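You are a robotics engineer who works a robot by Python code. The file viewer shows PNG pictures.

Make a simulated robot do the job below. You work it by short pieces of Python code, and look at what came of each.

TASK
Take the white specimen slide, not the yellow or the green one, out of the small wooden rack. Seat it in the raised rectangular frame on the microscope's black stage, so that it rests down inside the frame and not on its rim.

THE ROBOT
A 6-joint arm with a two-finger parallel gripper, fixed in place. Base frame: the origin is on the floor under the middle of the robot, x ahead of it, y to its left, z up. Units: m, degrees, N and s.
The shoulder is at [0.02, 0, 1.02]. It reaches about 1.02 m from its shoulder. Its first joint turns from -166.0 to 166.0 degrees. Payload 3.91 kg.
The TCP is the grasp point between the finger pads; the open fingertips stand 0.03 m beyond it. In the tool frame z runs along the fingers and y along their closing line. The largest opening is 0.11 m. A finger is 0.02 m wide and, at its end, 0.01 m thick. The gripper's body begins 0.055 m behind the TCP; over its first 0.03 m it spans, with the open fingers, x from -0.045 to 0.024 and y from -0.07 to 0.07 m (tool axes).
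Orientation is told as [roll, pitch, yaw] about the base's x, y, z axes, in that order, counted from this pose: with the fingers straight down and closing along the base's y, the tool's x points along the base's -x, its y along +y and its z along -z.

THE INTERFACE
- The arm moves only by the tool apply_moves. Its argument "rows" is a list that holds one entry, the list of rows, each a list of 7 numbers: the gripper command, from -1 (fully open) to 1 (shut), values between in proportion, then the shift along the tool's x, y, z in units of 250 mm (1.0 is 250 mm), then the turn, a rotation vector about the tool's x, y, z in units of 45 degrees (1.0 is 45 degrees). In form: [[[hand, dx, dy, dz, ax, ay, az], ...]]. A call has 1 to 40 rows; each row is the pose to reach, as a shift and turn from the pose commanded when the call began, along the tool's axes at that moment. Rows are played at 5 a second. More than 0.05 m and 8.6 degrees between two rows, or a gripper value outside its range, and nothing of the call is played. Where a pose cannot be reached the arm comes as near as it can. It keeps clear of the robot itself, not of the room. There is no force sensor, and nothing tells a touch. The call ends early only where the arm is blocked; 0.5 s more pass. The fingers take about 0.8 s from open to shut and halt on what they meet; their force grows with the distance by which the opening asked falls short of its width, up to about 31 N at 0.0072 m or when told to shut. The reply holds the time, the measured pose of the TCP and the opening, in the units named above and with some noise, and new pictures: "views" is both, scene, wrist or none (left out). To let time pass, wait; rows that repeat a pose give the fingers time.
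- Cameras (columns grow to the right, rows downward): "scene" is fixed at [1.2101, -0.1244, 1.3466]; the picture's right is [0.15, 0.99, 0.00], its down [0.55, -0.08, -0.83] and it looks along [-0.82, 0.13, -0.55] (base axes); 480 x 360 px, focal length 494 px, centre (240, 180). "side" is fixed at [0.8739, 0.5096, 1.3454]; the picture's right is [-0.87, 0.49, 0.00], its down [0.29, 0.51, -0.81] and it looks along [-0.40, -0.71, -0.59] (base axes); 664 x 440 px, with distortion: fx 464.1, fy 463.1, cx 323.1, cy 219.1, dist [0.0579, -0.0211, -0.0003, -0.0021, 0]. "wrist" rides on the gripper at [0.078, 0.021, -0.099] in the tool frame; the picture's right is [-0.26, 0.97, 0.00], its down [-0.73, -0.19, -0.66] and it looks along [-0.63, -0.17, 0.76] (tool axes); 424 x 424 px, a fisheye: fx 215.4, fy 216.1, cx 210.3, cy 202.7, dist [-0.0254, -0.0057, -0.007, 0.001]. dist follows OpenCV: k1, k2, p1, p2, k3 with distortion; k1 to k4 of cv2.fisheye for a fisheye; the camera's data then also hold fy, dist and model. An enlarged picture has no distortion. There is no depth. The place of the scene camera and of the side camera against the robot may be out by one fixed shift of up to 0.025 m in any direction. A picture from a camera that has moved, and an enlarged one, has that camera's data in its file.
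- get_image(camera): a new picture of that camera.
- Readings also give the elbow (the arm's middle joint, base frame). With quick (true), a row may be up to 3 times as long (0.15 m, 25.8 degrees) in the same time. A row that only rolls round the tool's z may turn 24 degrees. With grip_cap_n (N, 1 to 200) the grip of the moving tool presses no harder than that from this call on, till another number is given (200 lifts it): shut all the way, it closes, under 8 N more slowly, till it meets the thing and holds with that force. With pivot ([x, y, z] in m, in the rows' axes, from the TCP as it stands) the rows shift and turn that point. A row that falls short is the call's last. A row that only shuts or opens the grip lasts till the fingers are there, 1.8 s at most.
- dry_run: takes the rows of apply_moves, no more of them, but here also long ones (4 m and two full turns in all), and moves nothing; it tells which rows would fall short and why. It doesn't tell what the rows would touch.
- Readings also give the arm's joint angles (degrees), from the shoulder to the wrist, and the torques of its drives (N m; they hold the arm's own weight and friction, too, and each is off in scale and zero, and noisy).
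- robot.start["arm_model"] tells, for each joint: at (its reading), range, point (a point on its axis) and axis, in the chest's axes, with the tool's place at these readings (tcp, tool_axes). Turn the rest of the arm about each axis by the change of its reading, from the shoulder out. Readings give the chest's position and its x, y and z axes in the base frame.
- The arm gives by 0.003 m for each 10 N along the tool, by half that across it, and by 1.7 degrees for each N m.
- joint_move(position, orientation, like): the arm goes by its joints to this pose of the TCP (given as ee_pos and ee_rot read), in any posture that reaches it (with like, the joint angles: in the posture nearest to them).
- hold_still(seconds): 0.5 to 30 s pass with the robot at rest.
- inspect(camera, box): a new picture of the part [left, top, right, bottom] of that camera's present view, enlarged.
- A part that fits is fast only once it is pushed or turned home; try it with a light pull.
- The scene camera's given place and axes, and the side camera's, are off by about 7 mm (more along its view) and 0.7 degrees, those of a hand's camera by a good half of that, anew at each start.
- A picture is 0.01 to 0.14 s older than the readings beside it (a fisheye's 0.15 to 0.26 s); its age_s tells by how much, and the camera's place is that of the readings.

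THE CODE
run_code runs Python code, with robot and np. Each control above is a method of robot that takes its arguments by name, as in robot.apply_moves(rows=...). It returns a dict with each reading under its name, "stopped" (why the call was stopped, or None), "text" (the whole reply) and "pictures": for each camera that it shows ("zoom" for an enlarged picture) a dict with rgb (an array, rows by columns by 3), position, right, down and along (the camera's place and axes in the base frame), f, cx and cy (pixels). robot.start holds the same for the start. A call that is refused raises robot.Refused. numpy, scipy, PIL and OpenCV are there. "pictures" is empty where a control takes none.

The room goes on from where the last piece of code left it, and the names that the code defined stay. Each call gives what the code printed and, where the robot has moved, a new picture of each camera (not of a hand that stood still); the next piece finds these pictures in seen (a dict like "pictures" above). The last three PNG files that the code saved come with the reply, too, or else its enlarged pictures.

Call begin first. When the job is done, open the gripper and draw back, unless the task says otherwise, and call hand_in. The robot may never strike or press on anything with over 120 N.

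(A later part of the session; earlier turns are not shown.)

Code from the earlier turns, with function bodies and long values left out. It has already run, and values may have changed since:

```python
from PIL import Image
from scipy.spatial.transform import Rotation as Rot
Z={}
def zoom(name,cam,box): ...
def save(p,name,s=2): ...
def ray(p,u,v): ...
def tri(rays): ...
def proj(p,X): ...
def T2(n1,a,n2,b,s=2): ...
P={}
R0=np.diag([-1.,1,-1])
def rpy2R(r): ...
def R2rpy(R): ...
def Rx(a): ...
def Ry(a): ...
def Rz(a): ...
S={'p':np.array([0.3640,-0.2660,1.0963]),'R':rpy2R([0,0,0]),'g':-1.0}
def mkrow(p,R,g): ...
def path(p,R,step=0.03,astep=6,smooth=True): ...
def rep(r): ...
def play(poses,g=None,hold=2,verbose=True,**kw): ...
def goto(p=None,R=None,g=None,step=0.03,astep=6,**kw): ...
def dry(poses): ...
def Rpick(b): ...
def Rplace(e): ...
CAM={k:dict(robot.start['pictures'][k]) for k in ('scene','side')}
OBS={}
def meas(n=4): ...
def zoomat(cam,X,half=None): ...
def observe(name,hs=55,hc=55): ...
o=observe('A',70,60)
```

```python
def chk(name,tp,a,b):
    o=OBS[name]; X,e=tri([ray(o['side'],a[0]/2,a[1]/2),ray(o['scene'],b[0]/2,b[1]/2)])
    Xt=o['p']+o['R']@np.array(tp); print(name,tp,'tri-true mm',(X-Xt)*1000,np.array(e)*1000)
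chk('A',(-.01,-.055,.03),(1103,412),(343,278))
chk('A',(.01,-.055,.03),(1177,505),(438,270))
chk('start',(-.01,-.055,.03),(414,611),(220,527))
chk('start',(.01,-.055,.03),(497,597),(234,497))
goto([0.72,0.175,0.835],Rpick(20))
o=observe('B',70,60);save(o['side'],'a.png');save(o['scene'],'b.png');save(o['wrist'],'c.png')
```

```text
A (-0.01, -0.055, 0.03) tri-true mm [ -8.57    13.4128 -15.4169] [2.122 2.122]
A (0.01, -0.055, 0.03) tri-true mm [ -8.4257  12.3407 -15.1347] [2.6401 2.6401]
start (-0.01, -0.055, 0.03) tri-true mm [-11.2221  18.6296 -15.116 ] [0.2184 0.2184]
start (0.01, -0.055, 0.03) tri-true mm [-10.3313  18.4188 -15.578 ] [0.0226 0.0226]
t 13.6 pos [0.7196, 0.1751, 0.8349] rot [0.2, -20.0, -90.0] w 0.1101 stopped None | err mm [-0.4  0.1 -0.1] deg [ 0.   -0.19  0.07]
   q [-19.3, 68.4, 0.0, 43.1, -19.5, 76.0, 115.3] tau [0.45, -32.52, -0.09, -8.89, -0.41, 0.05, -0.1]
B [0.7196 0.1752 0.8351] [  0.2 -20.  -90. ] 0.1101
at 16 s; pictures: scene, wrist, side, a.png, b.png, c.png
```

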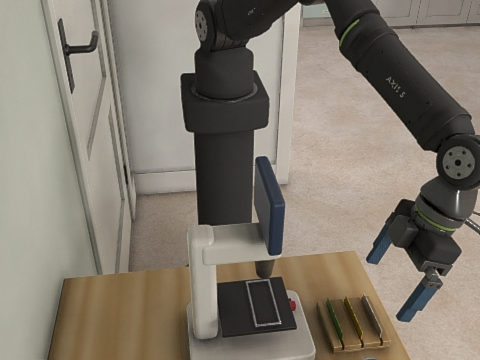

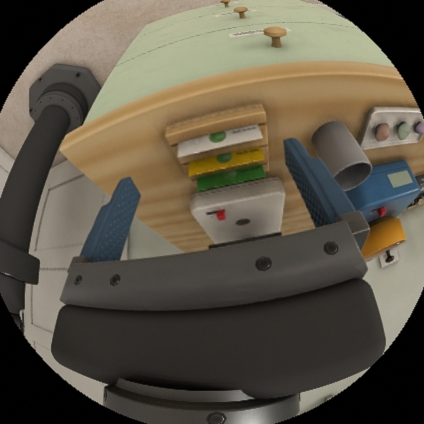

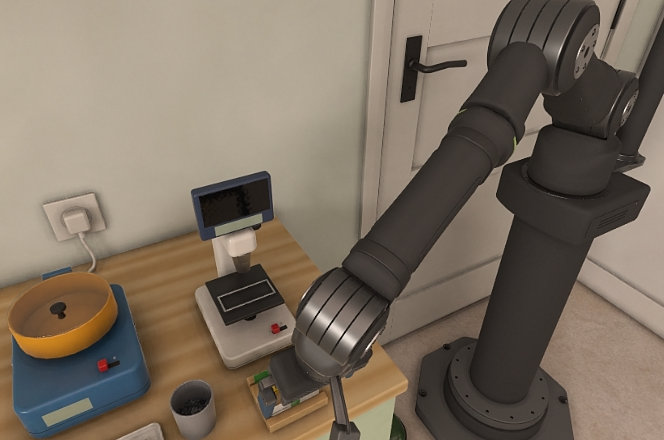

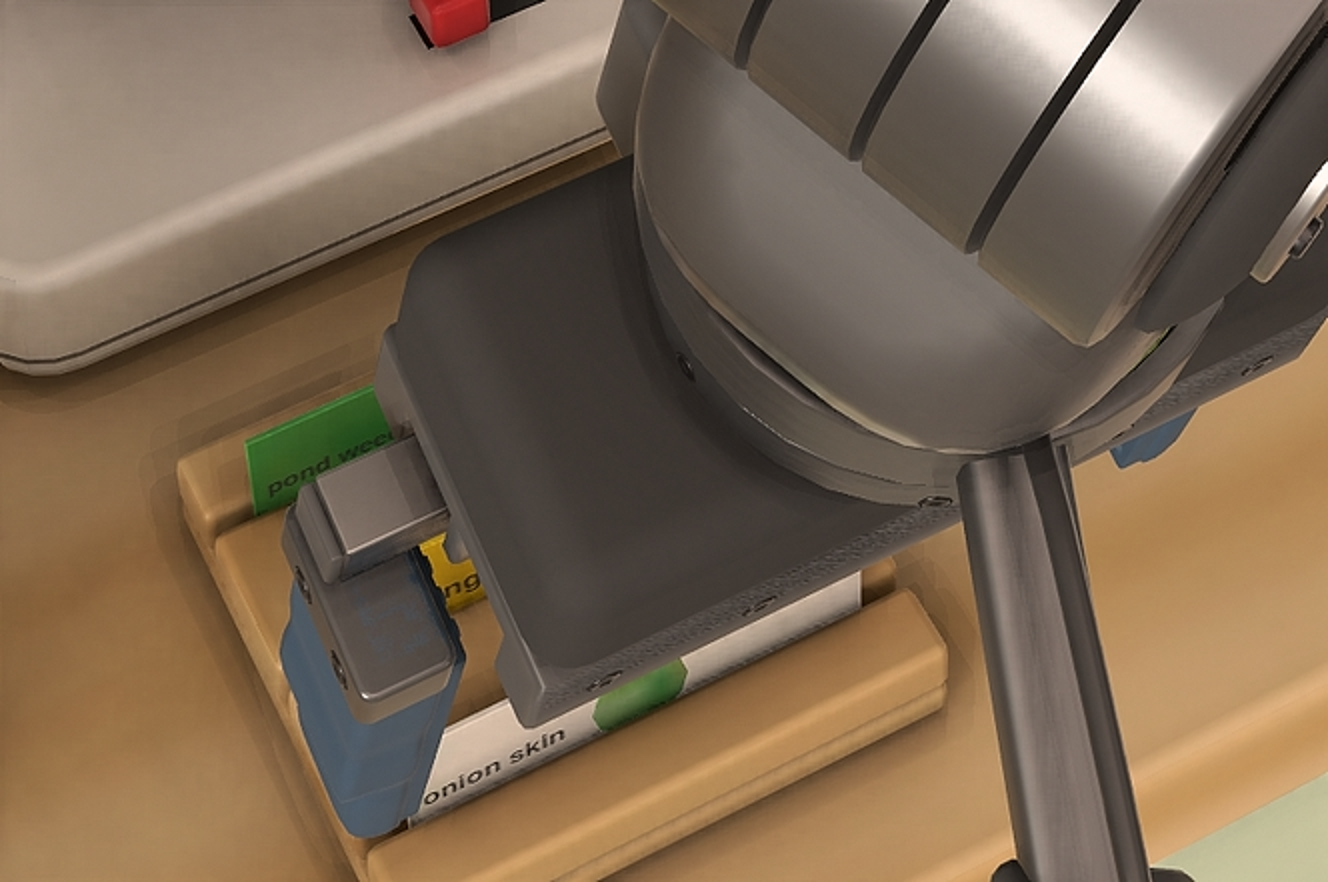

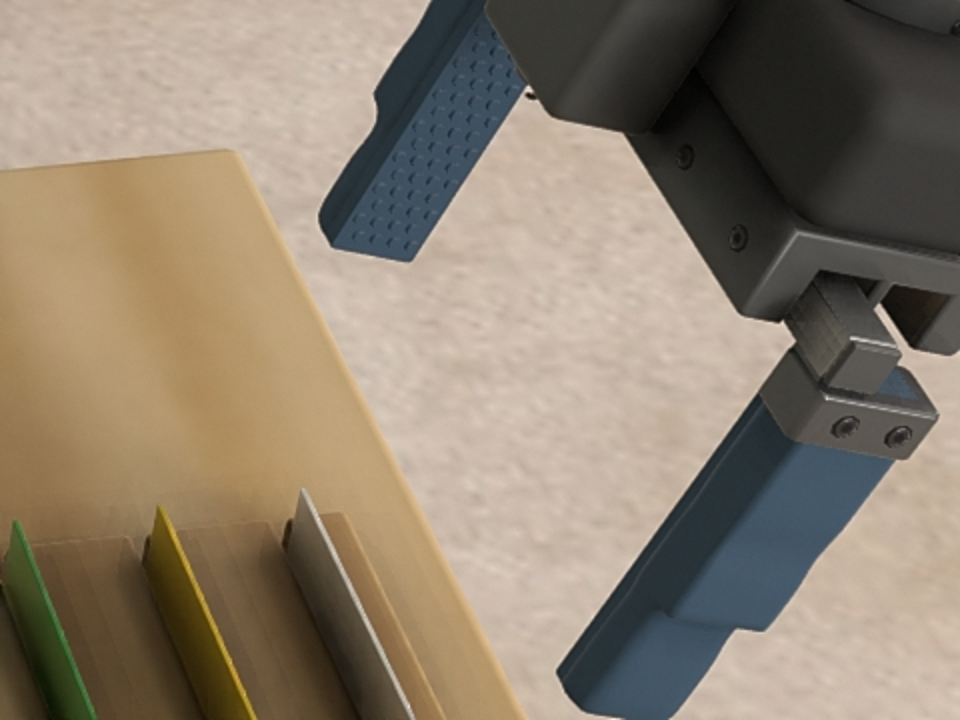

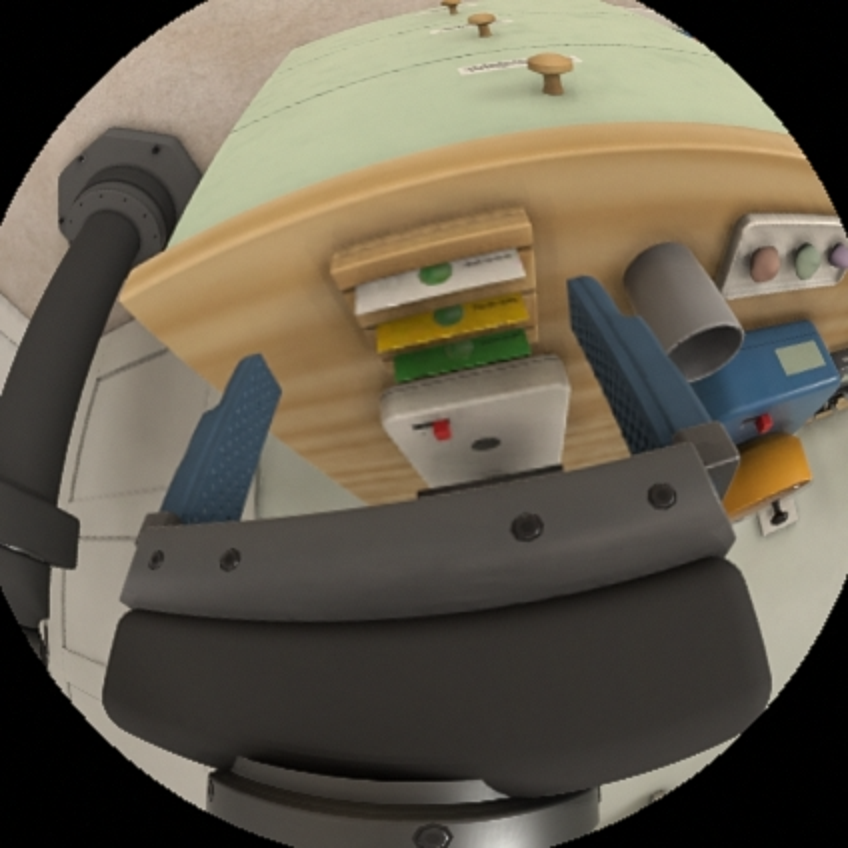

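```python
def wz(box): return robot.inspect(camera='wrist',box=box)['pictures']['zoom']
OBS['B']['wz']=wz([110,60,310,260]);save(OBS['B']['wz'],'c.png',3)
goto([0.73,0.155,0.83],Rpick(0))
o=observe('C',70,55);o['wz']=wz([110,60,310,260]);save(o['side'],'a.png');save(o['scene'],'b.png')
print({a:b for a,b in o['wz'].items() if a!='rgb'},o['wz']['rgb'].shape)
print({a:b for a,b in o['wrist'].items() if a!='rgb'})
```

```text
t 17.1 pos [0.7303, 0.1542, 0.8299] rot [0.1, -0.2, -89.9] w 0.1101 stopped None | err mm [ 0.3 -0.8 -0.1] deg [-0.2 -0.1  0.1]
   q [-12.4, 65.7, 0.0, 47.5, -0.2, 66.8, 102.4] tau [0.45, -30.77, -0.28, -9.02, -0.11, -0.09, -0.03]
C [0.7302 0.1545 0.8298] [  0.1  -0.2 -89.9] 0.1101
{'position': array([0.7503, 0.234 , 0.9284]), 'right': array([ 0.9667, -0.2556,  0.0037]), 'down': array([-0.195 , -0.7277,  0.6575]), 'along': array([-0.1654, -0.6364, -0.7534]), 'f': 340.4, 'cx': 212.6, 'cy': 312.3, 'age_s': 0.186} (424, 424, 3)
{'position': array([0.7503, 0.234 , 0.9284]), 'right': array([ 0.9667, -0.2556,  0.0037]), 'down': array([-0.195 , -0.7277,  0.6575]), 'along': array([-0.1654, -0.6364, -0.7534]), 'f': 215.4, 'cx': 210.3, 'cy': 202.7, 'fy': 216.1, 'dist': array([-0.0254, -0.0057, -0.007 ,  0.001 ]), 'model': 'fisheye', 'age_s': 0.186}
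at 19 s; pictures: scene, wrist, side, c.png, a.png, b.png
```

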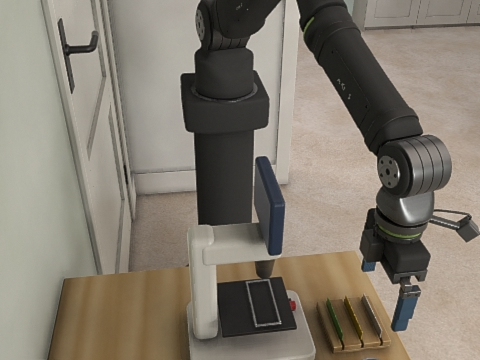

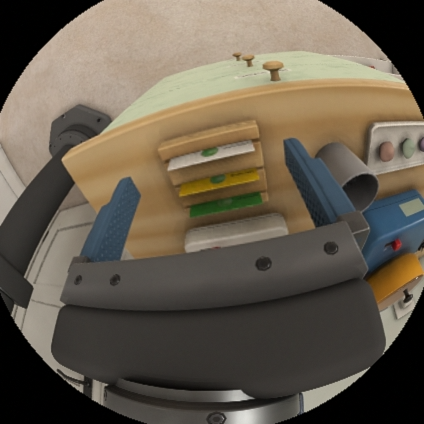

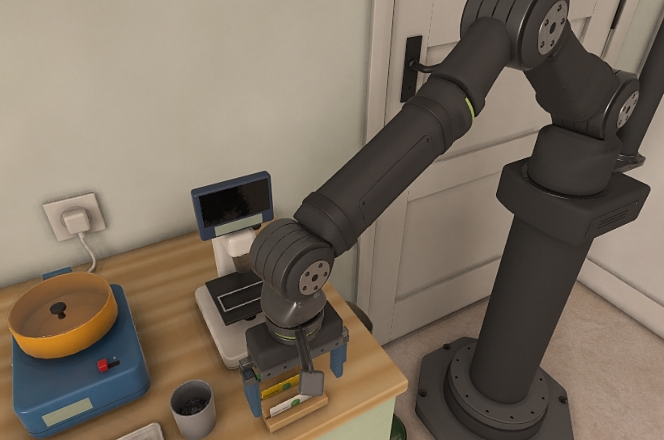

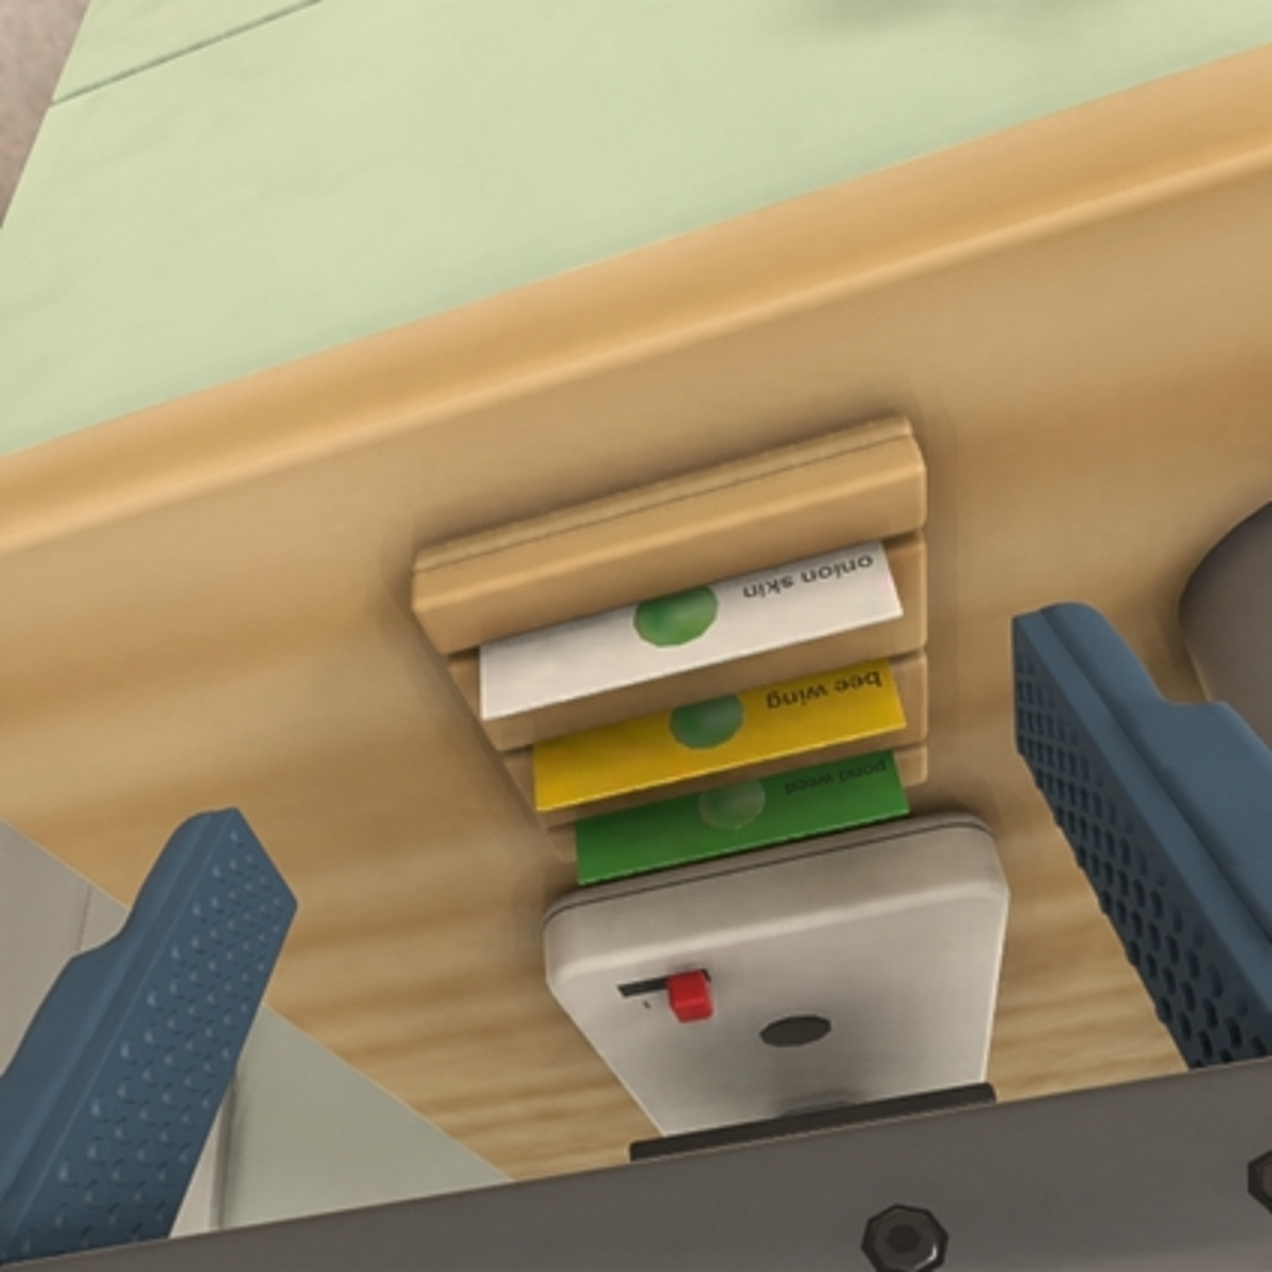

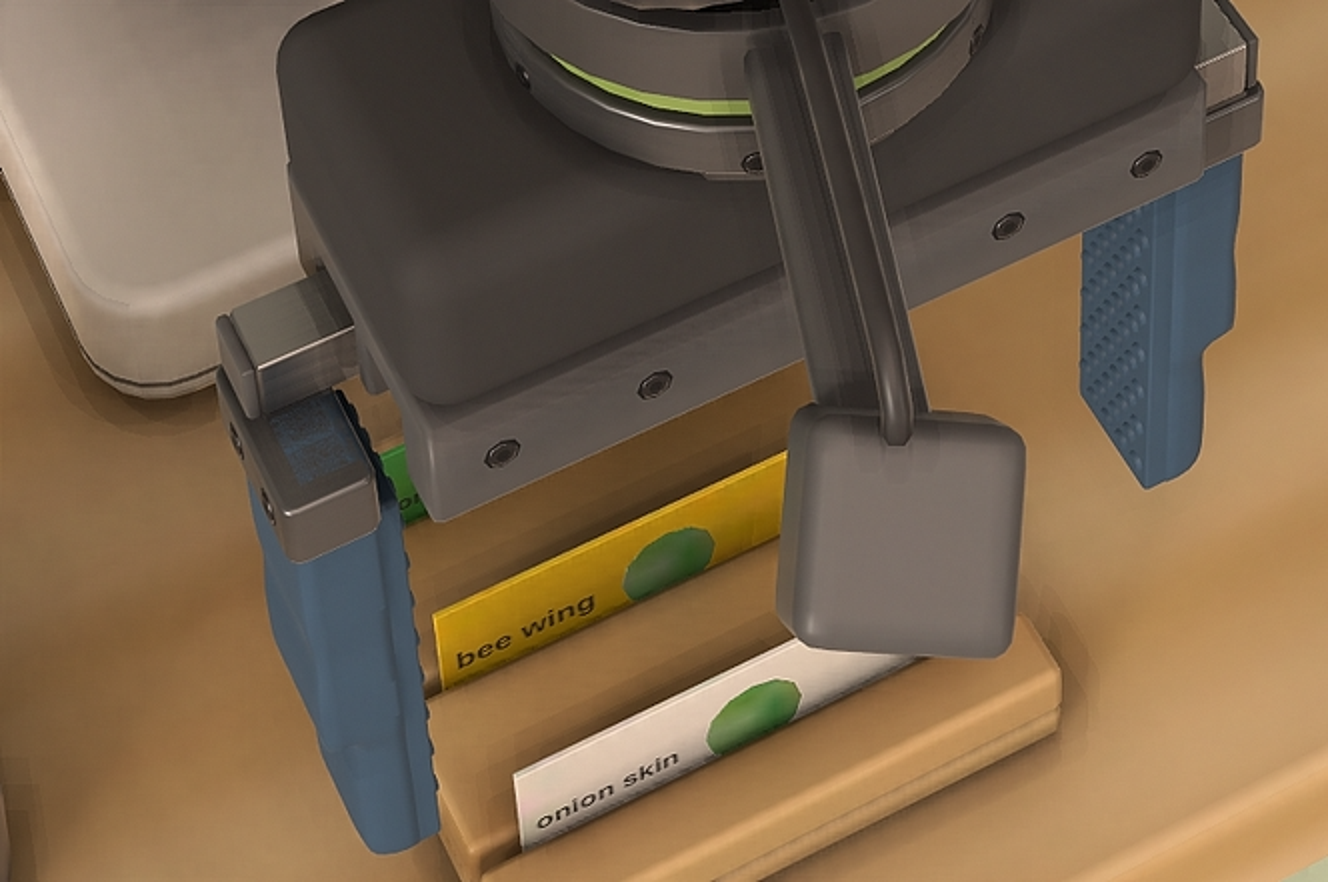

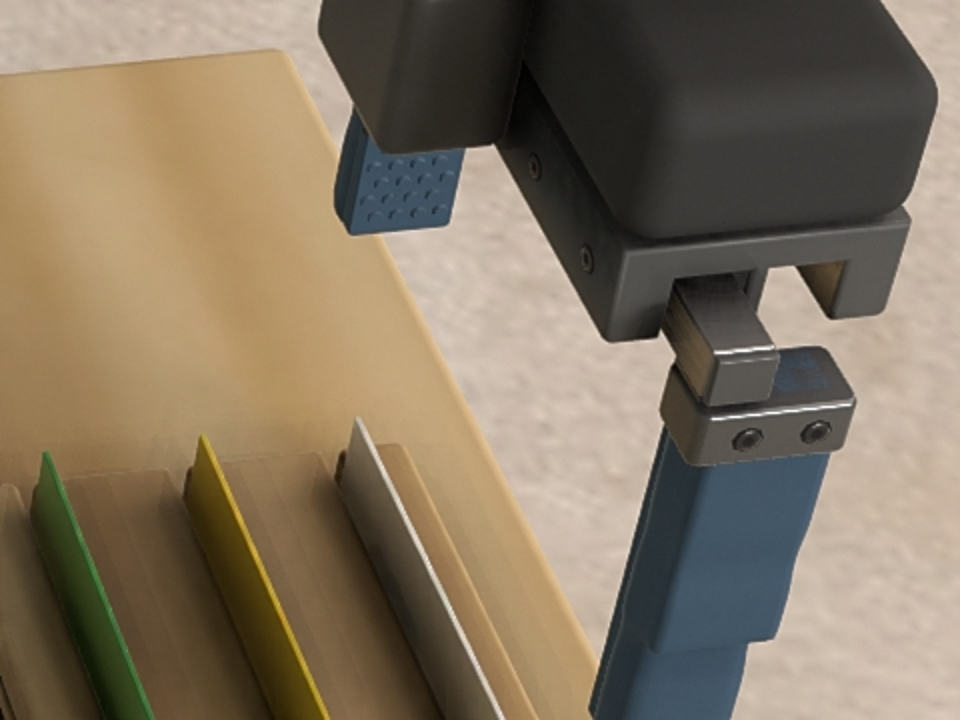

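```python
save(OBS['C']['wz'],'a.png',3)
goto([0.72,0.19,0.92],Rpick(0))
goto([0.70,0.19,0.92],rpy2R([0,0,0]),astep=8)
goto([0.72,0.19,0.92],Rplace(90),astep=8)
goto([0.73,0.10,0.885],Rplace(45))
o=observe('D',70,60);o['wz']=wz([110,60,310,260]);save(o['scene'],'b.png');save(o['wz'],'c.png',3)
```

```text
t 20.6 pos [0.7197, 0.1891, 0.9206] rot [0.1, -0.2, -89.9] w 0.1101 stopped None | err mm [-0.3 -0.9  0.6] deg [-0.2 -0.1  0.1]
   q [-15.3, 59.4, 0.0, 45.9, -0.2, 74.6, 105.2] tau [1.06, -30.13, -0.02, -9.7, -0.06, -0.04, -0.16]
t 24.5 pos [0.6989, 0.1902, 0.9202] rot [0.0, -0.2, 0.2] w 0.1101 stopped None | err mm [-1.1  0.2  0.2] deg [ 0.  -0.2  0.2]
   q [-15.6, 56.6, 0.0, 51.2, -0.1, 72.0, 15.5] tau [0.63, -29.3, 0.23, -9.44, -0.11, -0.02, -0.08]
t 28.4 pos [0.7203, 0.1902, 0.9204] rot [0.2, -0.1, 90.1] w 0.1101 stopped None | err mm [0.3 0.2 0.4] deg [0.1 0.2 0.1]
   q [-15.1, 59.8, 0.0, 45.1, 0.2, 75.2, -75.0] tau [0.5, -30.57, 0.07, -9.5, -0.1, -0.12, -0.03]
t 31.3 pos [0.7285, 0.1007, 0.8854] rot [0.3, 44.9, 90.2] w 0.1101 stopped None | err mm [-1.5  0.7  0.4] deg [ 0.1   0.21 -0.01]
   q [-19.1, 70.0, 0.0, 39.5, -41.8, 89.0, -63.1] tau [0.72, -32.6, 0.17, -9.07, -0.8, 0.3, -0.08]
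D [0.7286 0.1008 0.8856] [ 0.3 44.9 90.2] 0.1101
at 33 s; pictures: scene, wrist, side, a.png, b.png, c.png
```

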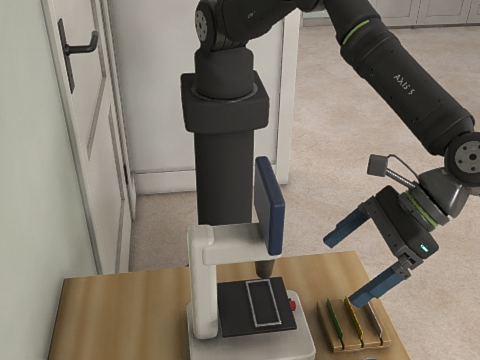

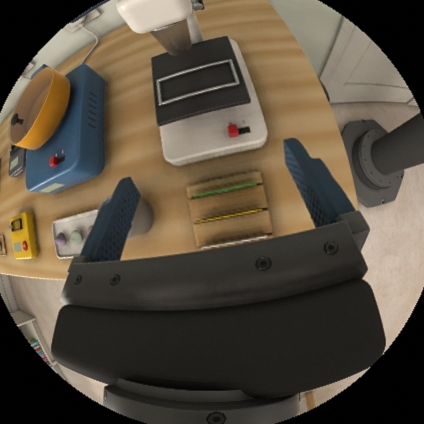

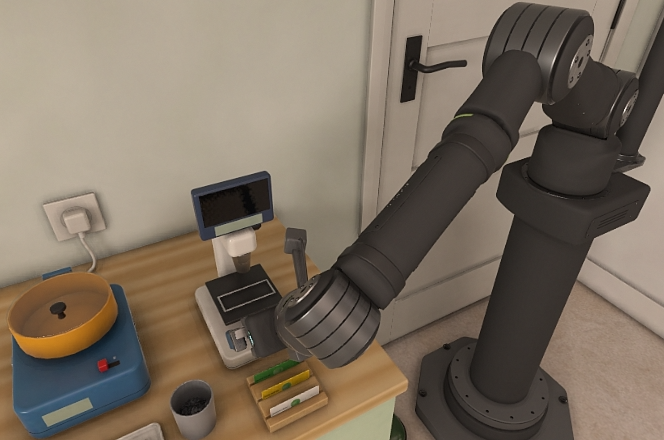

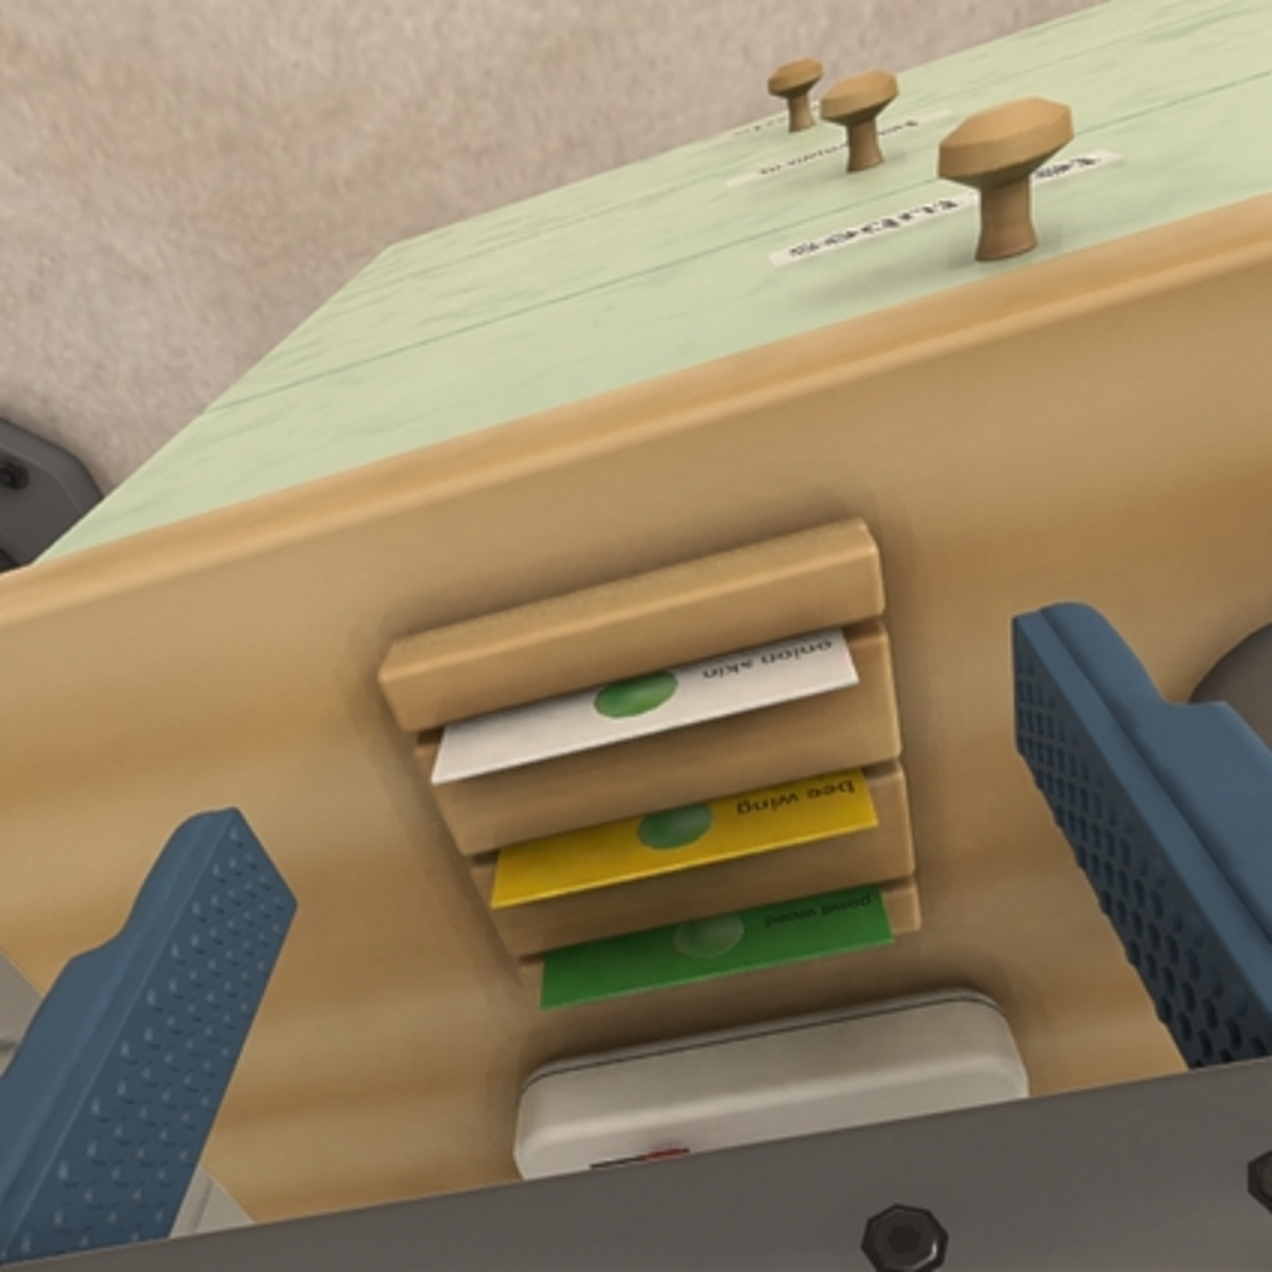

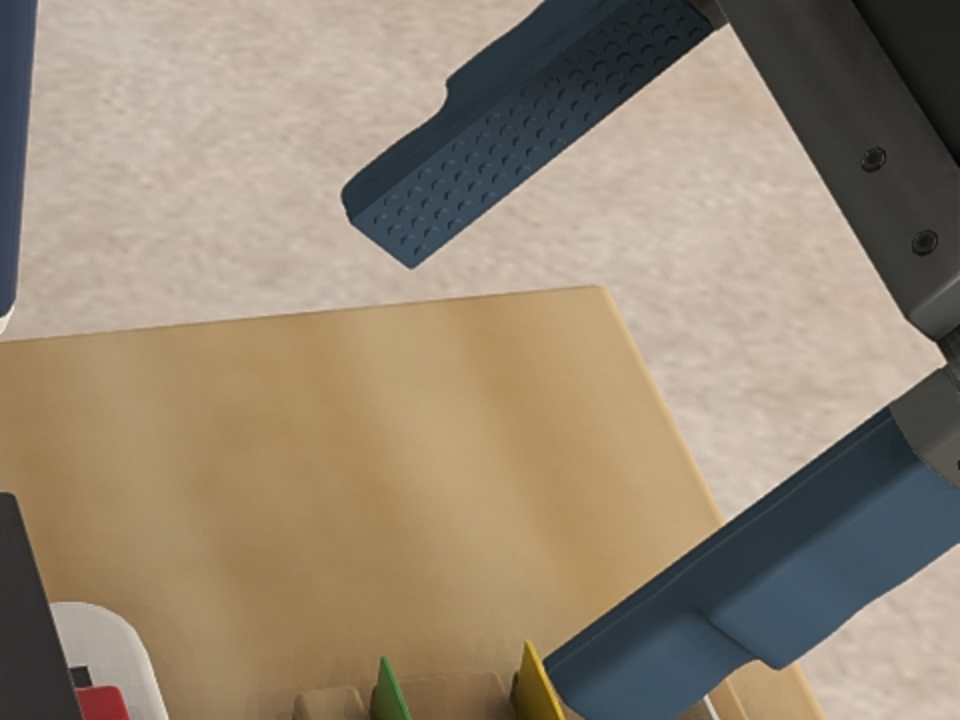

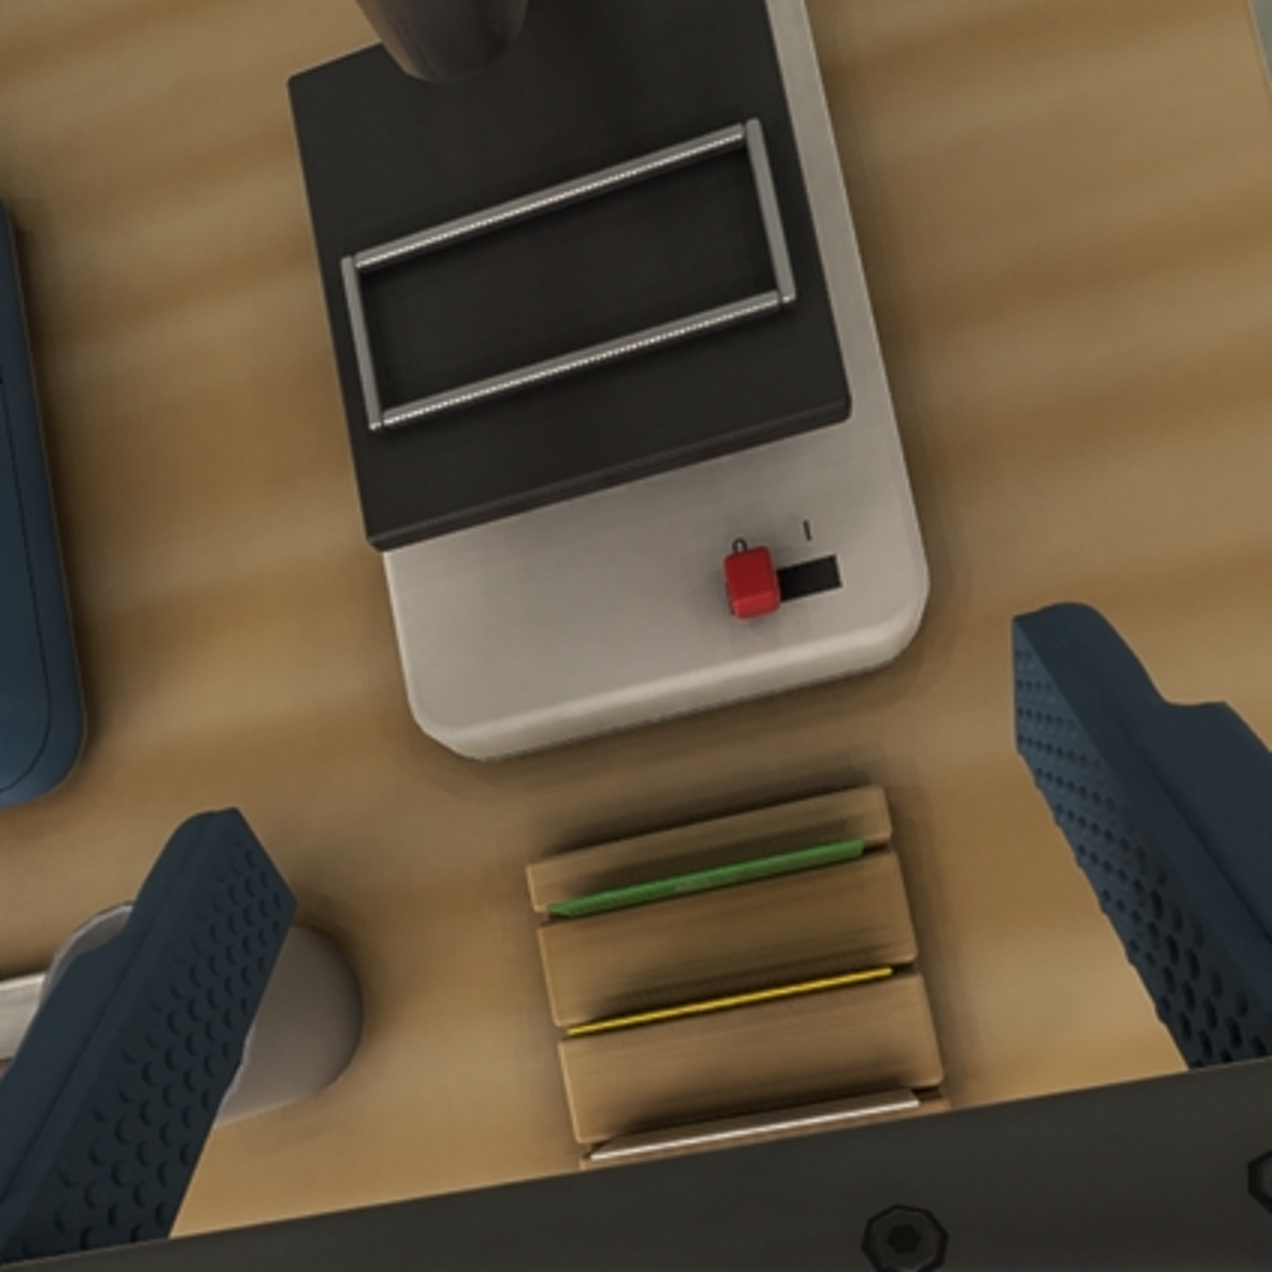

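```python
from scipy.optimize import least_squares
def camR(p):
    M=np.stack([p['right'],p['down'],p['along']],1); U,_,V=np.linalg.svd(M); return U@V
ts=[];Rs=[]
for n in 'ABCD':
    o=OBS[n]; ts.append(o['R'].T@(o['wrist']['position']-o['p'])); Rs.append(o['R'].T@camR(o['wrist']))
WT=np.mean(ts,0);WR=Rot.from_matrix(np.array(Rs)).mean().as_matrix();print(np.array(ts),WR)
# observations: (camera, pose name or None, picture, scale, point name, u, v)
D=[]
def add(cam,pose,pic,s,**pts):
    for k,(u,v) in pts.items():
        D.append((cam,pose,np.array([((u+.5)/s-pic['cx'])/pic['f'],((v+.5)/s-pic['cy'])/pic['f']]),pic['f']*s,k))
add('side',None,Z['side_stage'],2,fPM=(339,505),fPP=(427,679),fMP=(1020,453),fMM=(918,296),sPP=(432,826),sMP=(1136,553))
add('scene',None,Z['scene_stage'],2,fPM=(433,648),fPP=(700,618),fMP=(573,158),fMM=(335,182),sPP=(872,655),sMP=(711,127))
add('side',None,Z['side_rack'],2,wP=(461,707),wM=(1045,429),yP=(359,504),yM=(929,242),gP=(264,313),gM=(821,68))
add('scene',None,Z['scene_rack'],2,wP=(766,434),wM=(575,37),yP=(560,460),yM=(384,57),gP=(352,484),gM=(192,78))
add('wrist','B',OBS['B']['wz'],3,wP=(902,614),wM=(482,719),yP=(905,724),yM=(537,809),gP=(908,812),gM=(580,883),
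    T_pm=(238,809),T_mm=(297,905),T_pp=(1013,619),T_mp=(1017,747),T_s2=(904,1239))
add('wrist','C',OBS['C']['wz'],3,wP=(858,681),wM=(432,783),yP=(877,824),yM=(492,907),gP=(892,940),gM=(541,1007))
add('wrist','D',OBS['D']['wz'],3,fPM=(347,262),fPP=(375,423),fMP=(788,294),fMM=(752,125),sPP=(368,537),sMP=(848,399),yP=(568,1031),yM=(891,971),wP=(591,1157),wM=(918,1103))
add('side','start',Z['f0'],2,T_mm=(414,611),T_pm=(497,597),T_f1=(839,337),T_f2=(893,328),T_b1=(672,219),T_b2=(605,194))
add('scene','start',Z['f1'],2,T_mm=(220,527),T_pm=(234,497),T_mp=(803,501),T_b1=(685,31),T_b2=(568,34))
add('side','A',OBS['A']['side'],2,T_mm=(1103,412),T_pm=(1177,505),T_s1=(495,413),T_s2=(660,343),T_s3=(1041,181),T_s4=(1189,117),T_pp=(421,860))
add('scene','A',OBS['A']['scene'],2,T_mm=(343,278),T_pm=(438,270),T_f1=(753,406),T_f2=(820,399),T_b1=(596,238),T_b2=(541,159))
add('scene','B',OBS['B']['scene'],2,T_mm=(332,247),T_pm=(411,262),T_f1=(846,426),T_f2=(899,437),T_b1=(738,237),T_b2=(684,156))
add('side','C',OBS['C']['side'],2,T_mm=(1080,394),T_pm=(1147,488),T_s1=(502,453),T_s2=(655,384),T_s3=(1008,225),T_s4=(1146,163),T_pp=(439,832))
add('scene','C',OBS['C']['scene'],2,T_mm=(350,235),T_pm=(449,226),T_f1=(747,438),T_f2=(816,432),T_b1=(586,258),T_b2=(534,167))
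add('scene','D',OBS['D']['scene'],2,T_pp=(352,221),T_mp=(412,268),T_s4=(924,242),T_s3=(874,158))
init={'fPM':P['f+x-y'][0],'fPP':P['f+x+y'][0],'fMP':P['f-x+y'][0],'fMM':P['f-x-y'][0],'sPP':P['st+x+y'][0],'sMP':P['st-x+y'][0],
 'wP':P['w+x'][0],'wM':P['w-x'][0],'yP':P['y+x'][0],'yM':P['y-x'][0],'gP':P['g+x'][0],'gM':P['g-x'][0]}
init={k:v+np.array([.0085,-.013,.015]) for k,v in init.items()}
tinit={'T_pm':(.01,-.055,.03),'T_mm':(-.01,-.055,.03),'T_pp':(.01,.055,.03),'T_mp':(-.01,.055,.03),'T_s1':(.024,.05,-.06),'T_s2':(.024,.03,-.06),'T_s3':(.024,-.03,-.06),'T_s4':(.024,-.05,-.06),
 'T_f1':(-.005,.07,-.05),'T_f2':(.005,.07,-.05),'T_b1':(-.024,.05,-.06),'T_b2':(-.024,.03,-.06)}
init.update({k:np.array(v) for k,v in tinit.items()})
def BA():
    global FIT,PT
    names=sorted({d[4] for d in D}); poses=sorted({d[1] for d in D if d[1]})
    def unpack(x):
        F={}
        for i,c in enumerate(('scene','side')):
            F[c]=(CAM[c]['position']+x[6*i:6*i+3],Rot.from_rotvec(x[6*i+3:6*i+6]).as_matrix()@camR(CAM[c]))
        F['wrist']=(WT+x[12:15],Rot.from_rotvec(x[15:18]).as_matrix()@WR)
        k=18;Q={}
        for n in poses:
            Q[n]=(OBS[n]['p']+x[k:k+3],Rot.from_rotvec(x[k+3:k+6]).as_matrix()@OBS[n]['R']);k+=6
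        X={n:init[n]+x[k+3*i:k+3*i+3] for i,n in enumerate(names)}
        return F,Q,X
    def res(x,detail=False):
        F,Q,X=unpack(x);r=[]
        for cam,pose,xy,f,n in D:
            Y=X[n]
            if n.startswith('T_'): Y=Q[pose][0]+Q[pose][1]@Y
            t,R=F[cam]
            if cam=='wrist': t,R=Q[pose][0]+Q[pose][1]@t,Q[pose][1]@R
            c=R.T@(Y-t); e=(c[:2]/c[2]-xy)*f
            if detail and np.abs(e).max()>3: print(cam,pose,n,e)
            r+=list(e/1.5)
        if detail: print('rms px',np.sqrt(np.mean(np.square(r)))*1.5)
        r+=list((x[0:3]+x[6:9])/2/0.02)+list((x[0:3]-x[6:9])/0.008)+list(x[3:6]/0.01)+list(x[9:12]/0.01)+list(x[12:15]/0.003)+list(x[15:18]/0.006)
        k=18
        for n in poses: r+=list(x[k:k+3]/0.0003)+list(x[k+3:k+6]/0.0015);k+=6
        for n in ('T_pm','T_mm','T_pp','T_mp'): r+=list((X[n]-init[n])/0.0007)
        r+=list((X['T_pm']*[1,-1,1]-X['T_pp'])/0.0002)+list((X['T_mm']*[1,-1,1]-X['T_mp'])/0.0002)+list((X['T_pm']*[-1,1,1]-X['T_mm'])/0.0002)
        return np.array(r)
    s=least_squares(res,np.zeros(18+6*len(poses)+3*len(names)),x_scale=0.001,loss='soft_l1',f_scale=2)
    res(s.x,True);FIT,Q,PT=unpack(s.x)
    print('cam corr',s.x[:18].reshape(3,6))
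    print('pose corr',dict(zip(poses,np.round(s.x[18:18+6*len(poses)].reshape(-1,6)*1000,1).tolist())))
    for n in names: print(n,PT[n])
BA()
```

```text
[[ 0.0787  0.0222 -0.098 ]
 [ 0.0792  0.0213 -0.098 ]
 [ 0.0791  0.0204 -0.0988]
 [ 0.0768  0.0193 -0.0977]] [[-0.2575 -0.7296 -0.6335]
 [ 0.9663 -0.194  -0.1693]
 [ 0.0006 -0.6558  0.755 ]]
side None sPP [ 1.483  -3.4842]
wrist D sMP [0.2801 3.4359]
rms px 0.8825850816329501
cam corr [[ 0.0117 -0.014   0.0143  0.0074  0.0031  0.0084]
 [ 0.0084 -0.0074  0.0141 -0.0031  0.0021  0.0085]
 [-0.0017  0.0032  0.0026  0.0031 -0.0094  0.006 ]]
pose corr {'A': [-0.0, 0.0, -0.2, 0.9, 1.2, 0.3], 'B': [0.1, -1.0, 0.1, -0.4, 0.1, 0.1], 'C': [-0.6, 0.5, 0.6, -1.4, -0.4, 0.1], 'D': [0.6, 0.1, -0.6, -0.1, -1.4, 0.6], 'start': [-0.1, 0.1, 0.1, 1.5, -0.1, -0.3]}
T_b1 [-0.0238  0.0463 -0.0641]
T_b2 [-0.0238  0.0256 -0.064 ]
T_f1 [-0.0057  0.0712 -0.0485]
T_f2 [ 0.0052  0.0715 -0.0486]
T_mm [-0.0096 -0.0558  0.03  ]
T_mp [-0.0097  0.0557  0.0299]
T_pm [ 0.0095 -0.0559  0.03  ]
T_pp [0.0095 0.0558 0.0301]
T_s1 [ 0.024   0.0464 -0.0652]
T_s2 [ 0.0225  0.0251 -0.063 ]
T_s3 [ 0.0229 -0.0251 -0.0637]
T_s4 [ 0.0227 -0.0458 -0.0635]
fMM [ 0.6879 -0.0474  0.8192]
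fMP [ 0.6878 -0.0129  0.8189]
fPM [ 0.7718 -0.0476  0.8189]
fPP [ 0.7718 -0.0124  0.8189]
gM [0.6919 0.0845 0.7714]
gP [0.7674 0.0845 0.7716]
sMP [0.6809 0.0088 0.8157]
sPP [0.7788 0.009  0.8162]
wM [0.6919 0.1443 0.7715]
wP [0.7676 0.1444 0.7718]
yM [0.6919 0.1144 0.7715]
yP [0.7675 0.1144 0.7715]
at 33 s; pictures: none, as the robot has not moved
```

```python
def cpic(pic,cam,pose=None):
    q=dict(pic); t,R=FIT[cam]
    if cam=='wrist': t,R=pose[0]+pose[1]@t,pose[1]@R
    q.update(position=t,right=R[:,0],down=R[:,1],along=R[:,2]); return q
def gw(w): return 1-2*w/0.11
def tcp_from_corner(c,R): return np.array(c)-R@np.array([-0.01,0,0.03])
from PIL import ImageDraw
def overlay(pic,name,polys,s=2):
    im=Image.fromarray(pic['rgb']); im=im.resize((im.width*s,im.height*s),Image.BICUBIC); d=ImageDraw.Draw(im)
    for X,col in polys:
        uv=proj(pic,np.array(X))*s-0.5
        d.line([tuple(x) for x in uv]+[tuple(uv[0])],fill=col,width=1)
    im.save(name)
def pads(p,R,w):
    return [([p+R@np.array([a,sg*(w/2+0.0007),b]) for a,b in [(-.0096,.03),(.0096,.03),(.0096,0),(-.0096,0)]],'red') for sg in (-1,1)]
slide0=[PT['wP'],PT['wM'],PT['wM']-[0,0,.026],PT['wP']-[0,0,.026]]
goto([0.72,0.19,0.92],Rplace(90))
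goto([0.70,0.19,0.92],rpy2R([0,0,0]),astep=8)
goto([0.72,0.19,0.92],Rpick(0),astep=8)
Rg=Rpick(15); cg=np.array([0.7297,0.1444-0.0037,0.7716-0.007]); pg=tcp_from_corner(cg,Rg); print(pg)
goto(pg+[0,0,0.05],Rg,g=gw(0.094))
goto(pg+[0,0,0.018],Rg,step=0.01)
o=observe('E',55,45);o['wz']=wz([110,100,310,260])
pl=pads(o['p'],o['R'],o['w'])+[(slide0,'cyan')]
overlay(cpic(o['scene'],'scene'),'a.png',pl);overlay(cpic(o['wz'],'wrist',(o['p'],o['R'])),'b.png',pl,3)
```

```text
t 36.2 pos [0.7209, 0.1894, 0.9207] rot [0.2, 0.1, 90.1] w 0.1101 stopped None | err mm [ 0.9 -0.6  0.7] deg [-0.1  0.2  0.1]
   q [-15.2, 59.7, 0.0, 45.1, -0.1, 75.4, -74.8] tau [1.12, -30.97, -0.24, -9.4, -0.11, 0.0, -0.09]
t 40.1 pos [0.6999, 0.1904, 0.9202] rot [0.1, 0.0, 0.0] w 0.1101 stopped None | err mm [-0.1  0.4  0.2] deg [ 0.1 -0.  -0. ]
   q [-15.7, 56.6, 0.0, 51.1, 0.0, 72.3, 15.7] tau [0.52, -28.98, 0.14, -9.38, -0.1, -0.07, -0.11]
t 44.0 pos [0.7201, 0.1896, 0.9199] rot [-0.1, 0.0, -90.2] w 0.1101 stopped None | err mm [ 0.1 -0.4 -0.1] deg [ 0.   0.1 -0.2]
   q [-15.2, 59.6, 0.0, 45.5, 0.0, 75.0, 105.4] tau [1.16, -31.16, -0.28, -9.52, -0.08, -0.05, -0.15]
[0.7297 0.1581 0.791 ]
t 45.5 pos [0.7292, 0.1604, 0.8426] rot [-0.1, -15.1, -90.0] w 0.0942 stopped None | err mm [-0.5  2.3  1.6] deg [-0.1   0.1  -0.03]
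   q [-16.7, 67.4, 0.0, 43.2, -14.9, 74.4, 111.3] tau [0.82, -31.64, 0.16, -9.65, -0.45, 0.09, -0.04]
t 47.0 pos [0.7298, 0.1586, 0.8084] rot [-0.1, -15.1, -90.0] w 0.0942 stopped None | err mm [ 0.1  0.5 -0.6] deg [-0.1   0.1  -0.03]
   q [-16.6, 70.1, 0.0, 42.9, -15.1, 72.0, 112.0] tau [1.15, -31.83, 0.1, -8.91, -0.31, 0.19, -0.16]
E [0.7298 0.1586 0.8085] [ -0.1 -15.1 -90. ] 0.0942
at 49 s; pictures: scene, wrist, side, a.png, b.png
```

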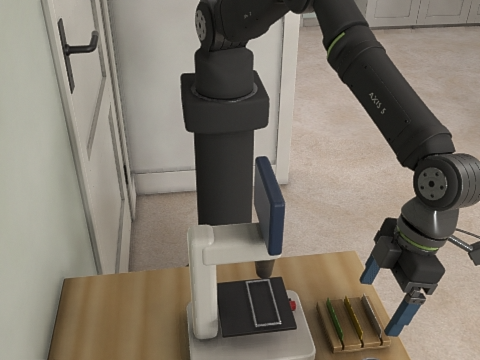

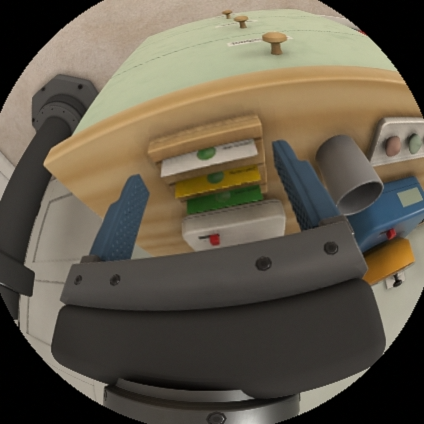

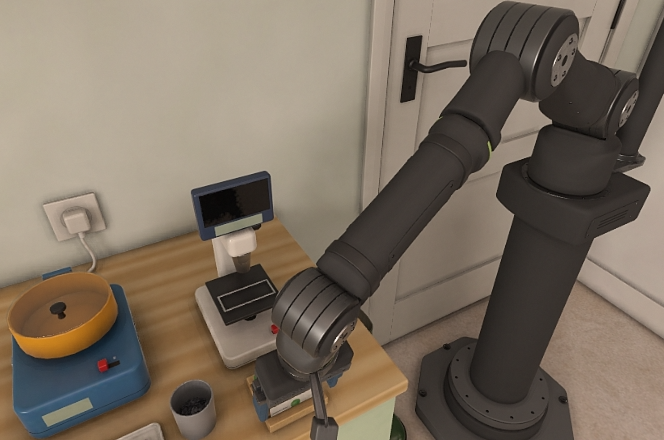

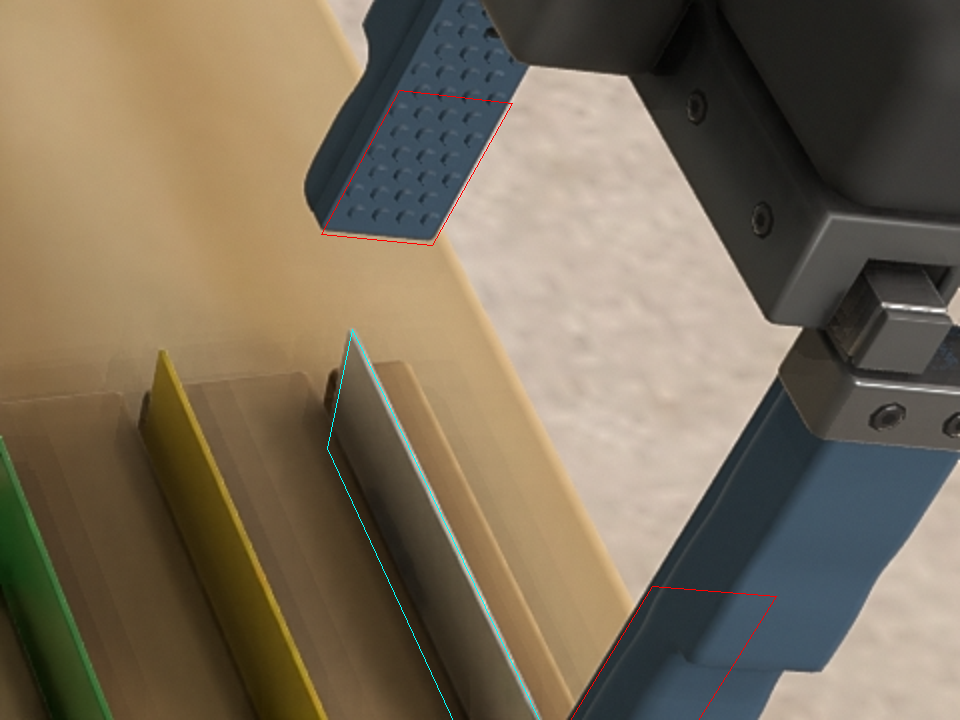

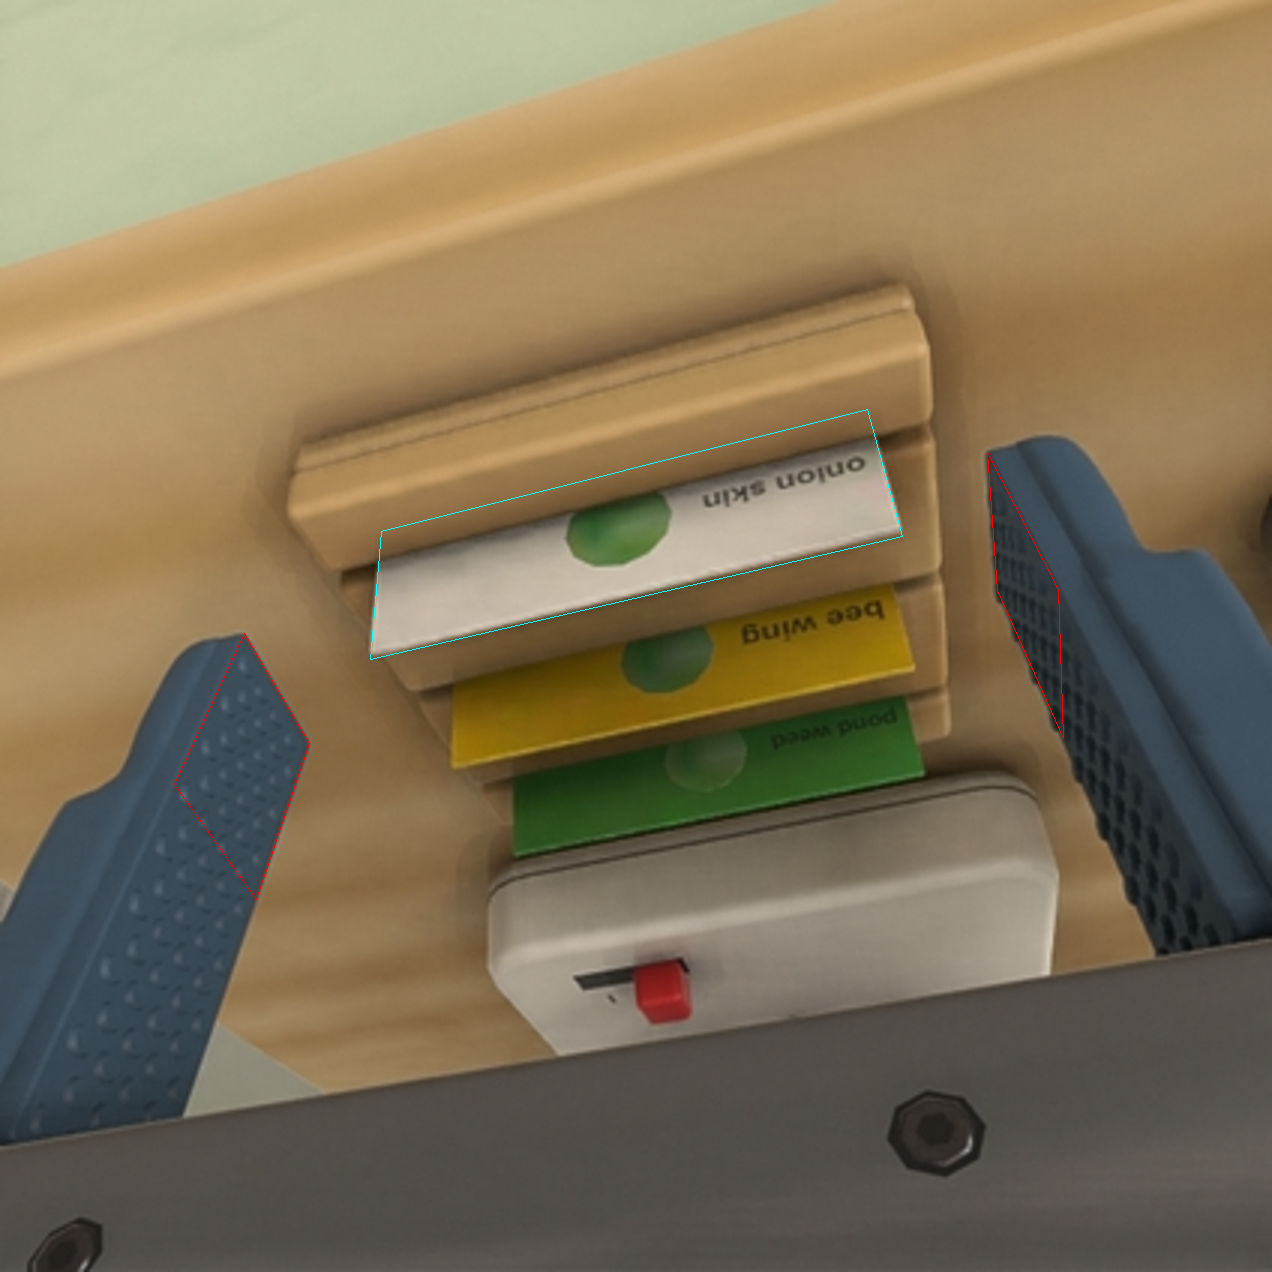

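```python
pg=pg+np.array([0,-0.0002,0])
goto(pg,Rg,step=0.005)
goto(g=gw(0.084),hold=4)
p,R,w=meas(2)
sc=zoomat('scene',[0.73,0.15,0.77],40); z=wz([110,100,310,260])
pl=pads(p,R,w)+[(slide0,'cyan')]
overlay(cpic(sc,'scene'),'a.png',pl);overlay(cpic(z,'wrist',(p,R)),'b.png',pl,3)
print(p+R@np.array([-.01,0,.03]),w)
```

```text
t 50.7 pos [0.7297, 0.1585, 0.7908] rot [-0.1, -15.1, -90.0] w 0.0942 stopped None | err mm [ 0.   0.6 -0.2] deg [-0.1   0.1  -0.03]
   q [-16.6, 71.4, 0.0, 42.9, -15.2, 70.7, 112.3] tau [0.8, -32.71, -0.02, -8.49, -0.39, 0.02, -0.08]
t 52.3 pos [0.7297, 0.1585, 0.7909] rot [-0.1, -15.1, -90.0] w 0.0841 stopped None | err mm [ 0.   0.6 -0.1] deg [-0.1   0.1  -0.03]
   q [-16.6, 71.4, 0.0, 42.9, -15.2, 70.7, 112.3] tau [0.58, -32.33, 0.31, -8.2, -0.36, 0.12, -0.07]
[0.7296 0.141  0.7645] 0.0841
at 53 s; pictures: scene, wrist, side, a.png, b.png
```

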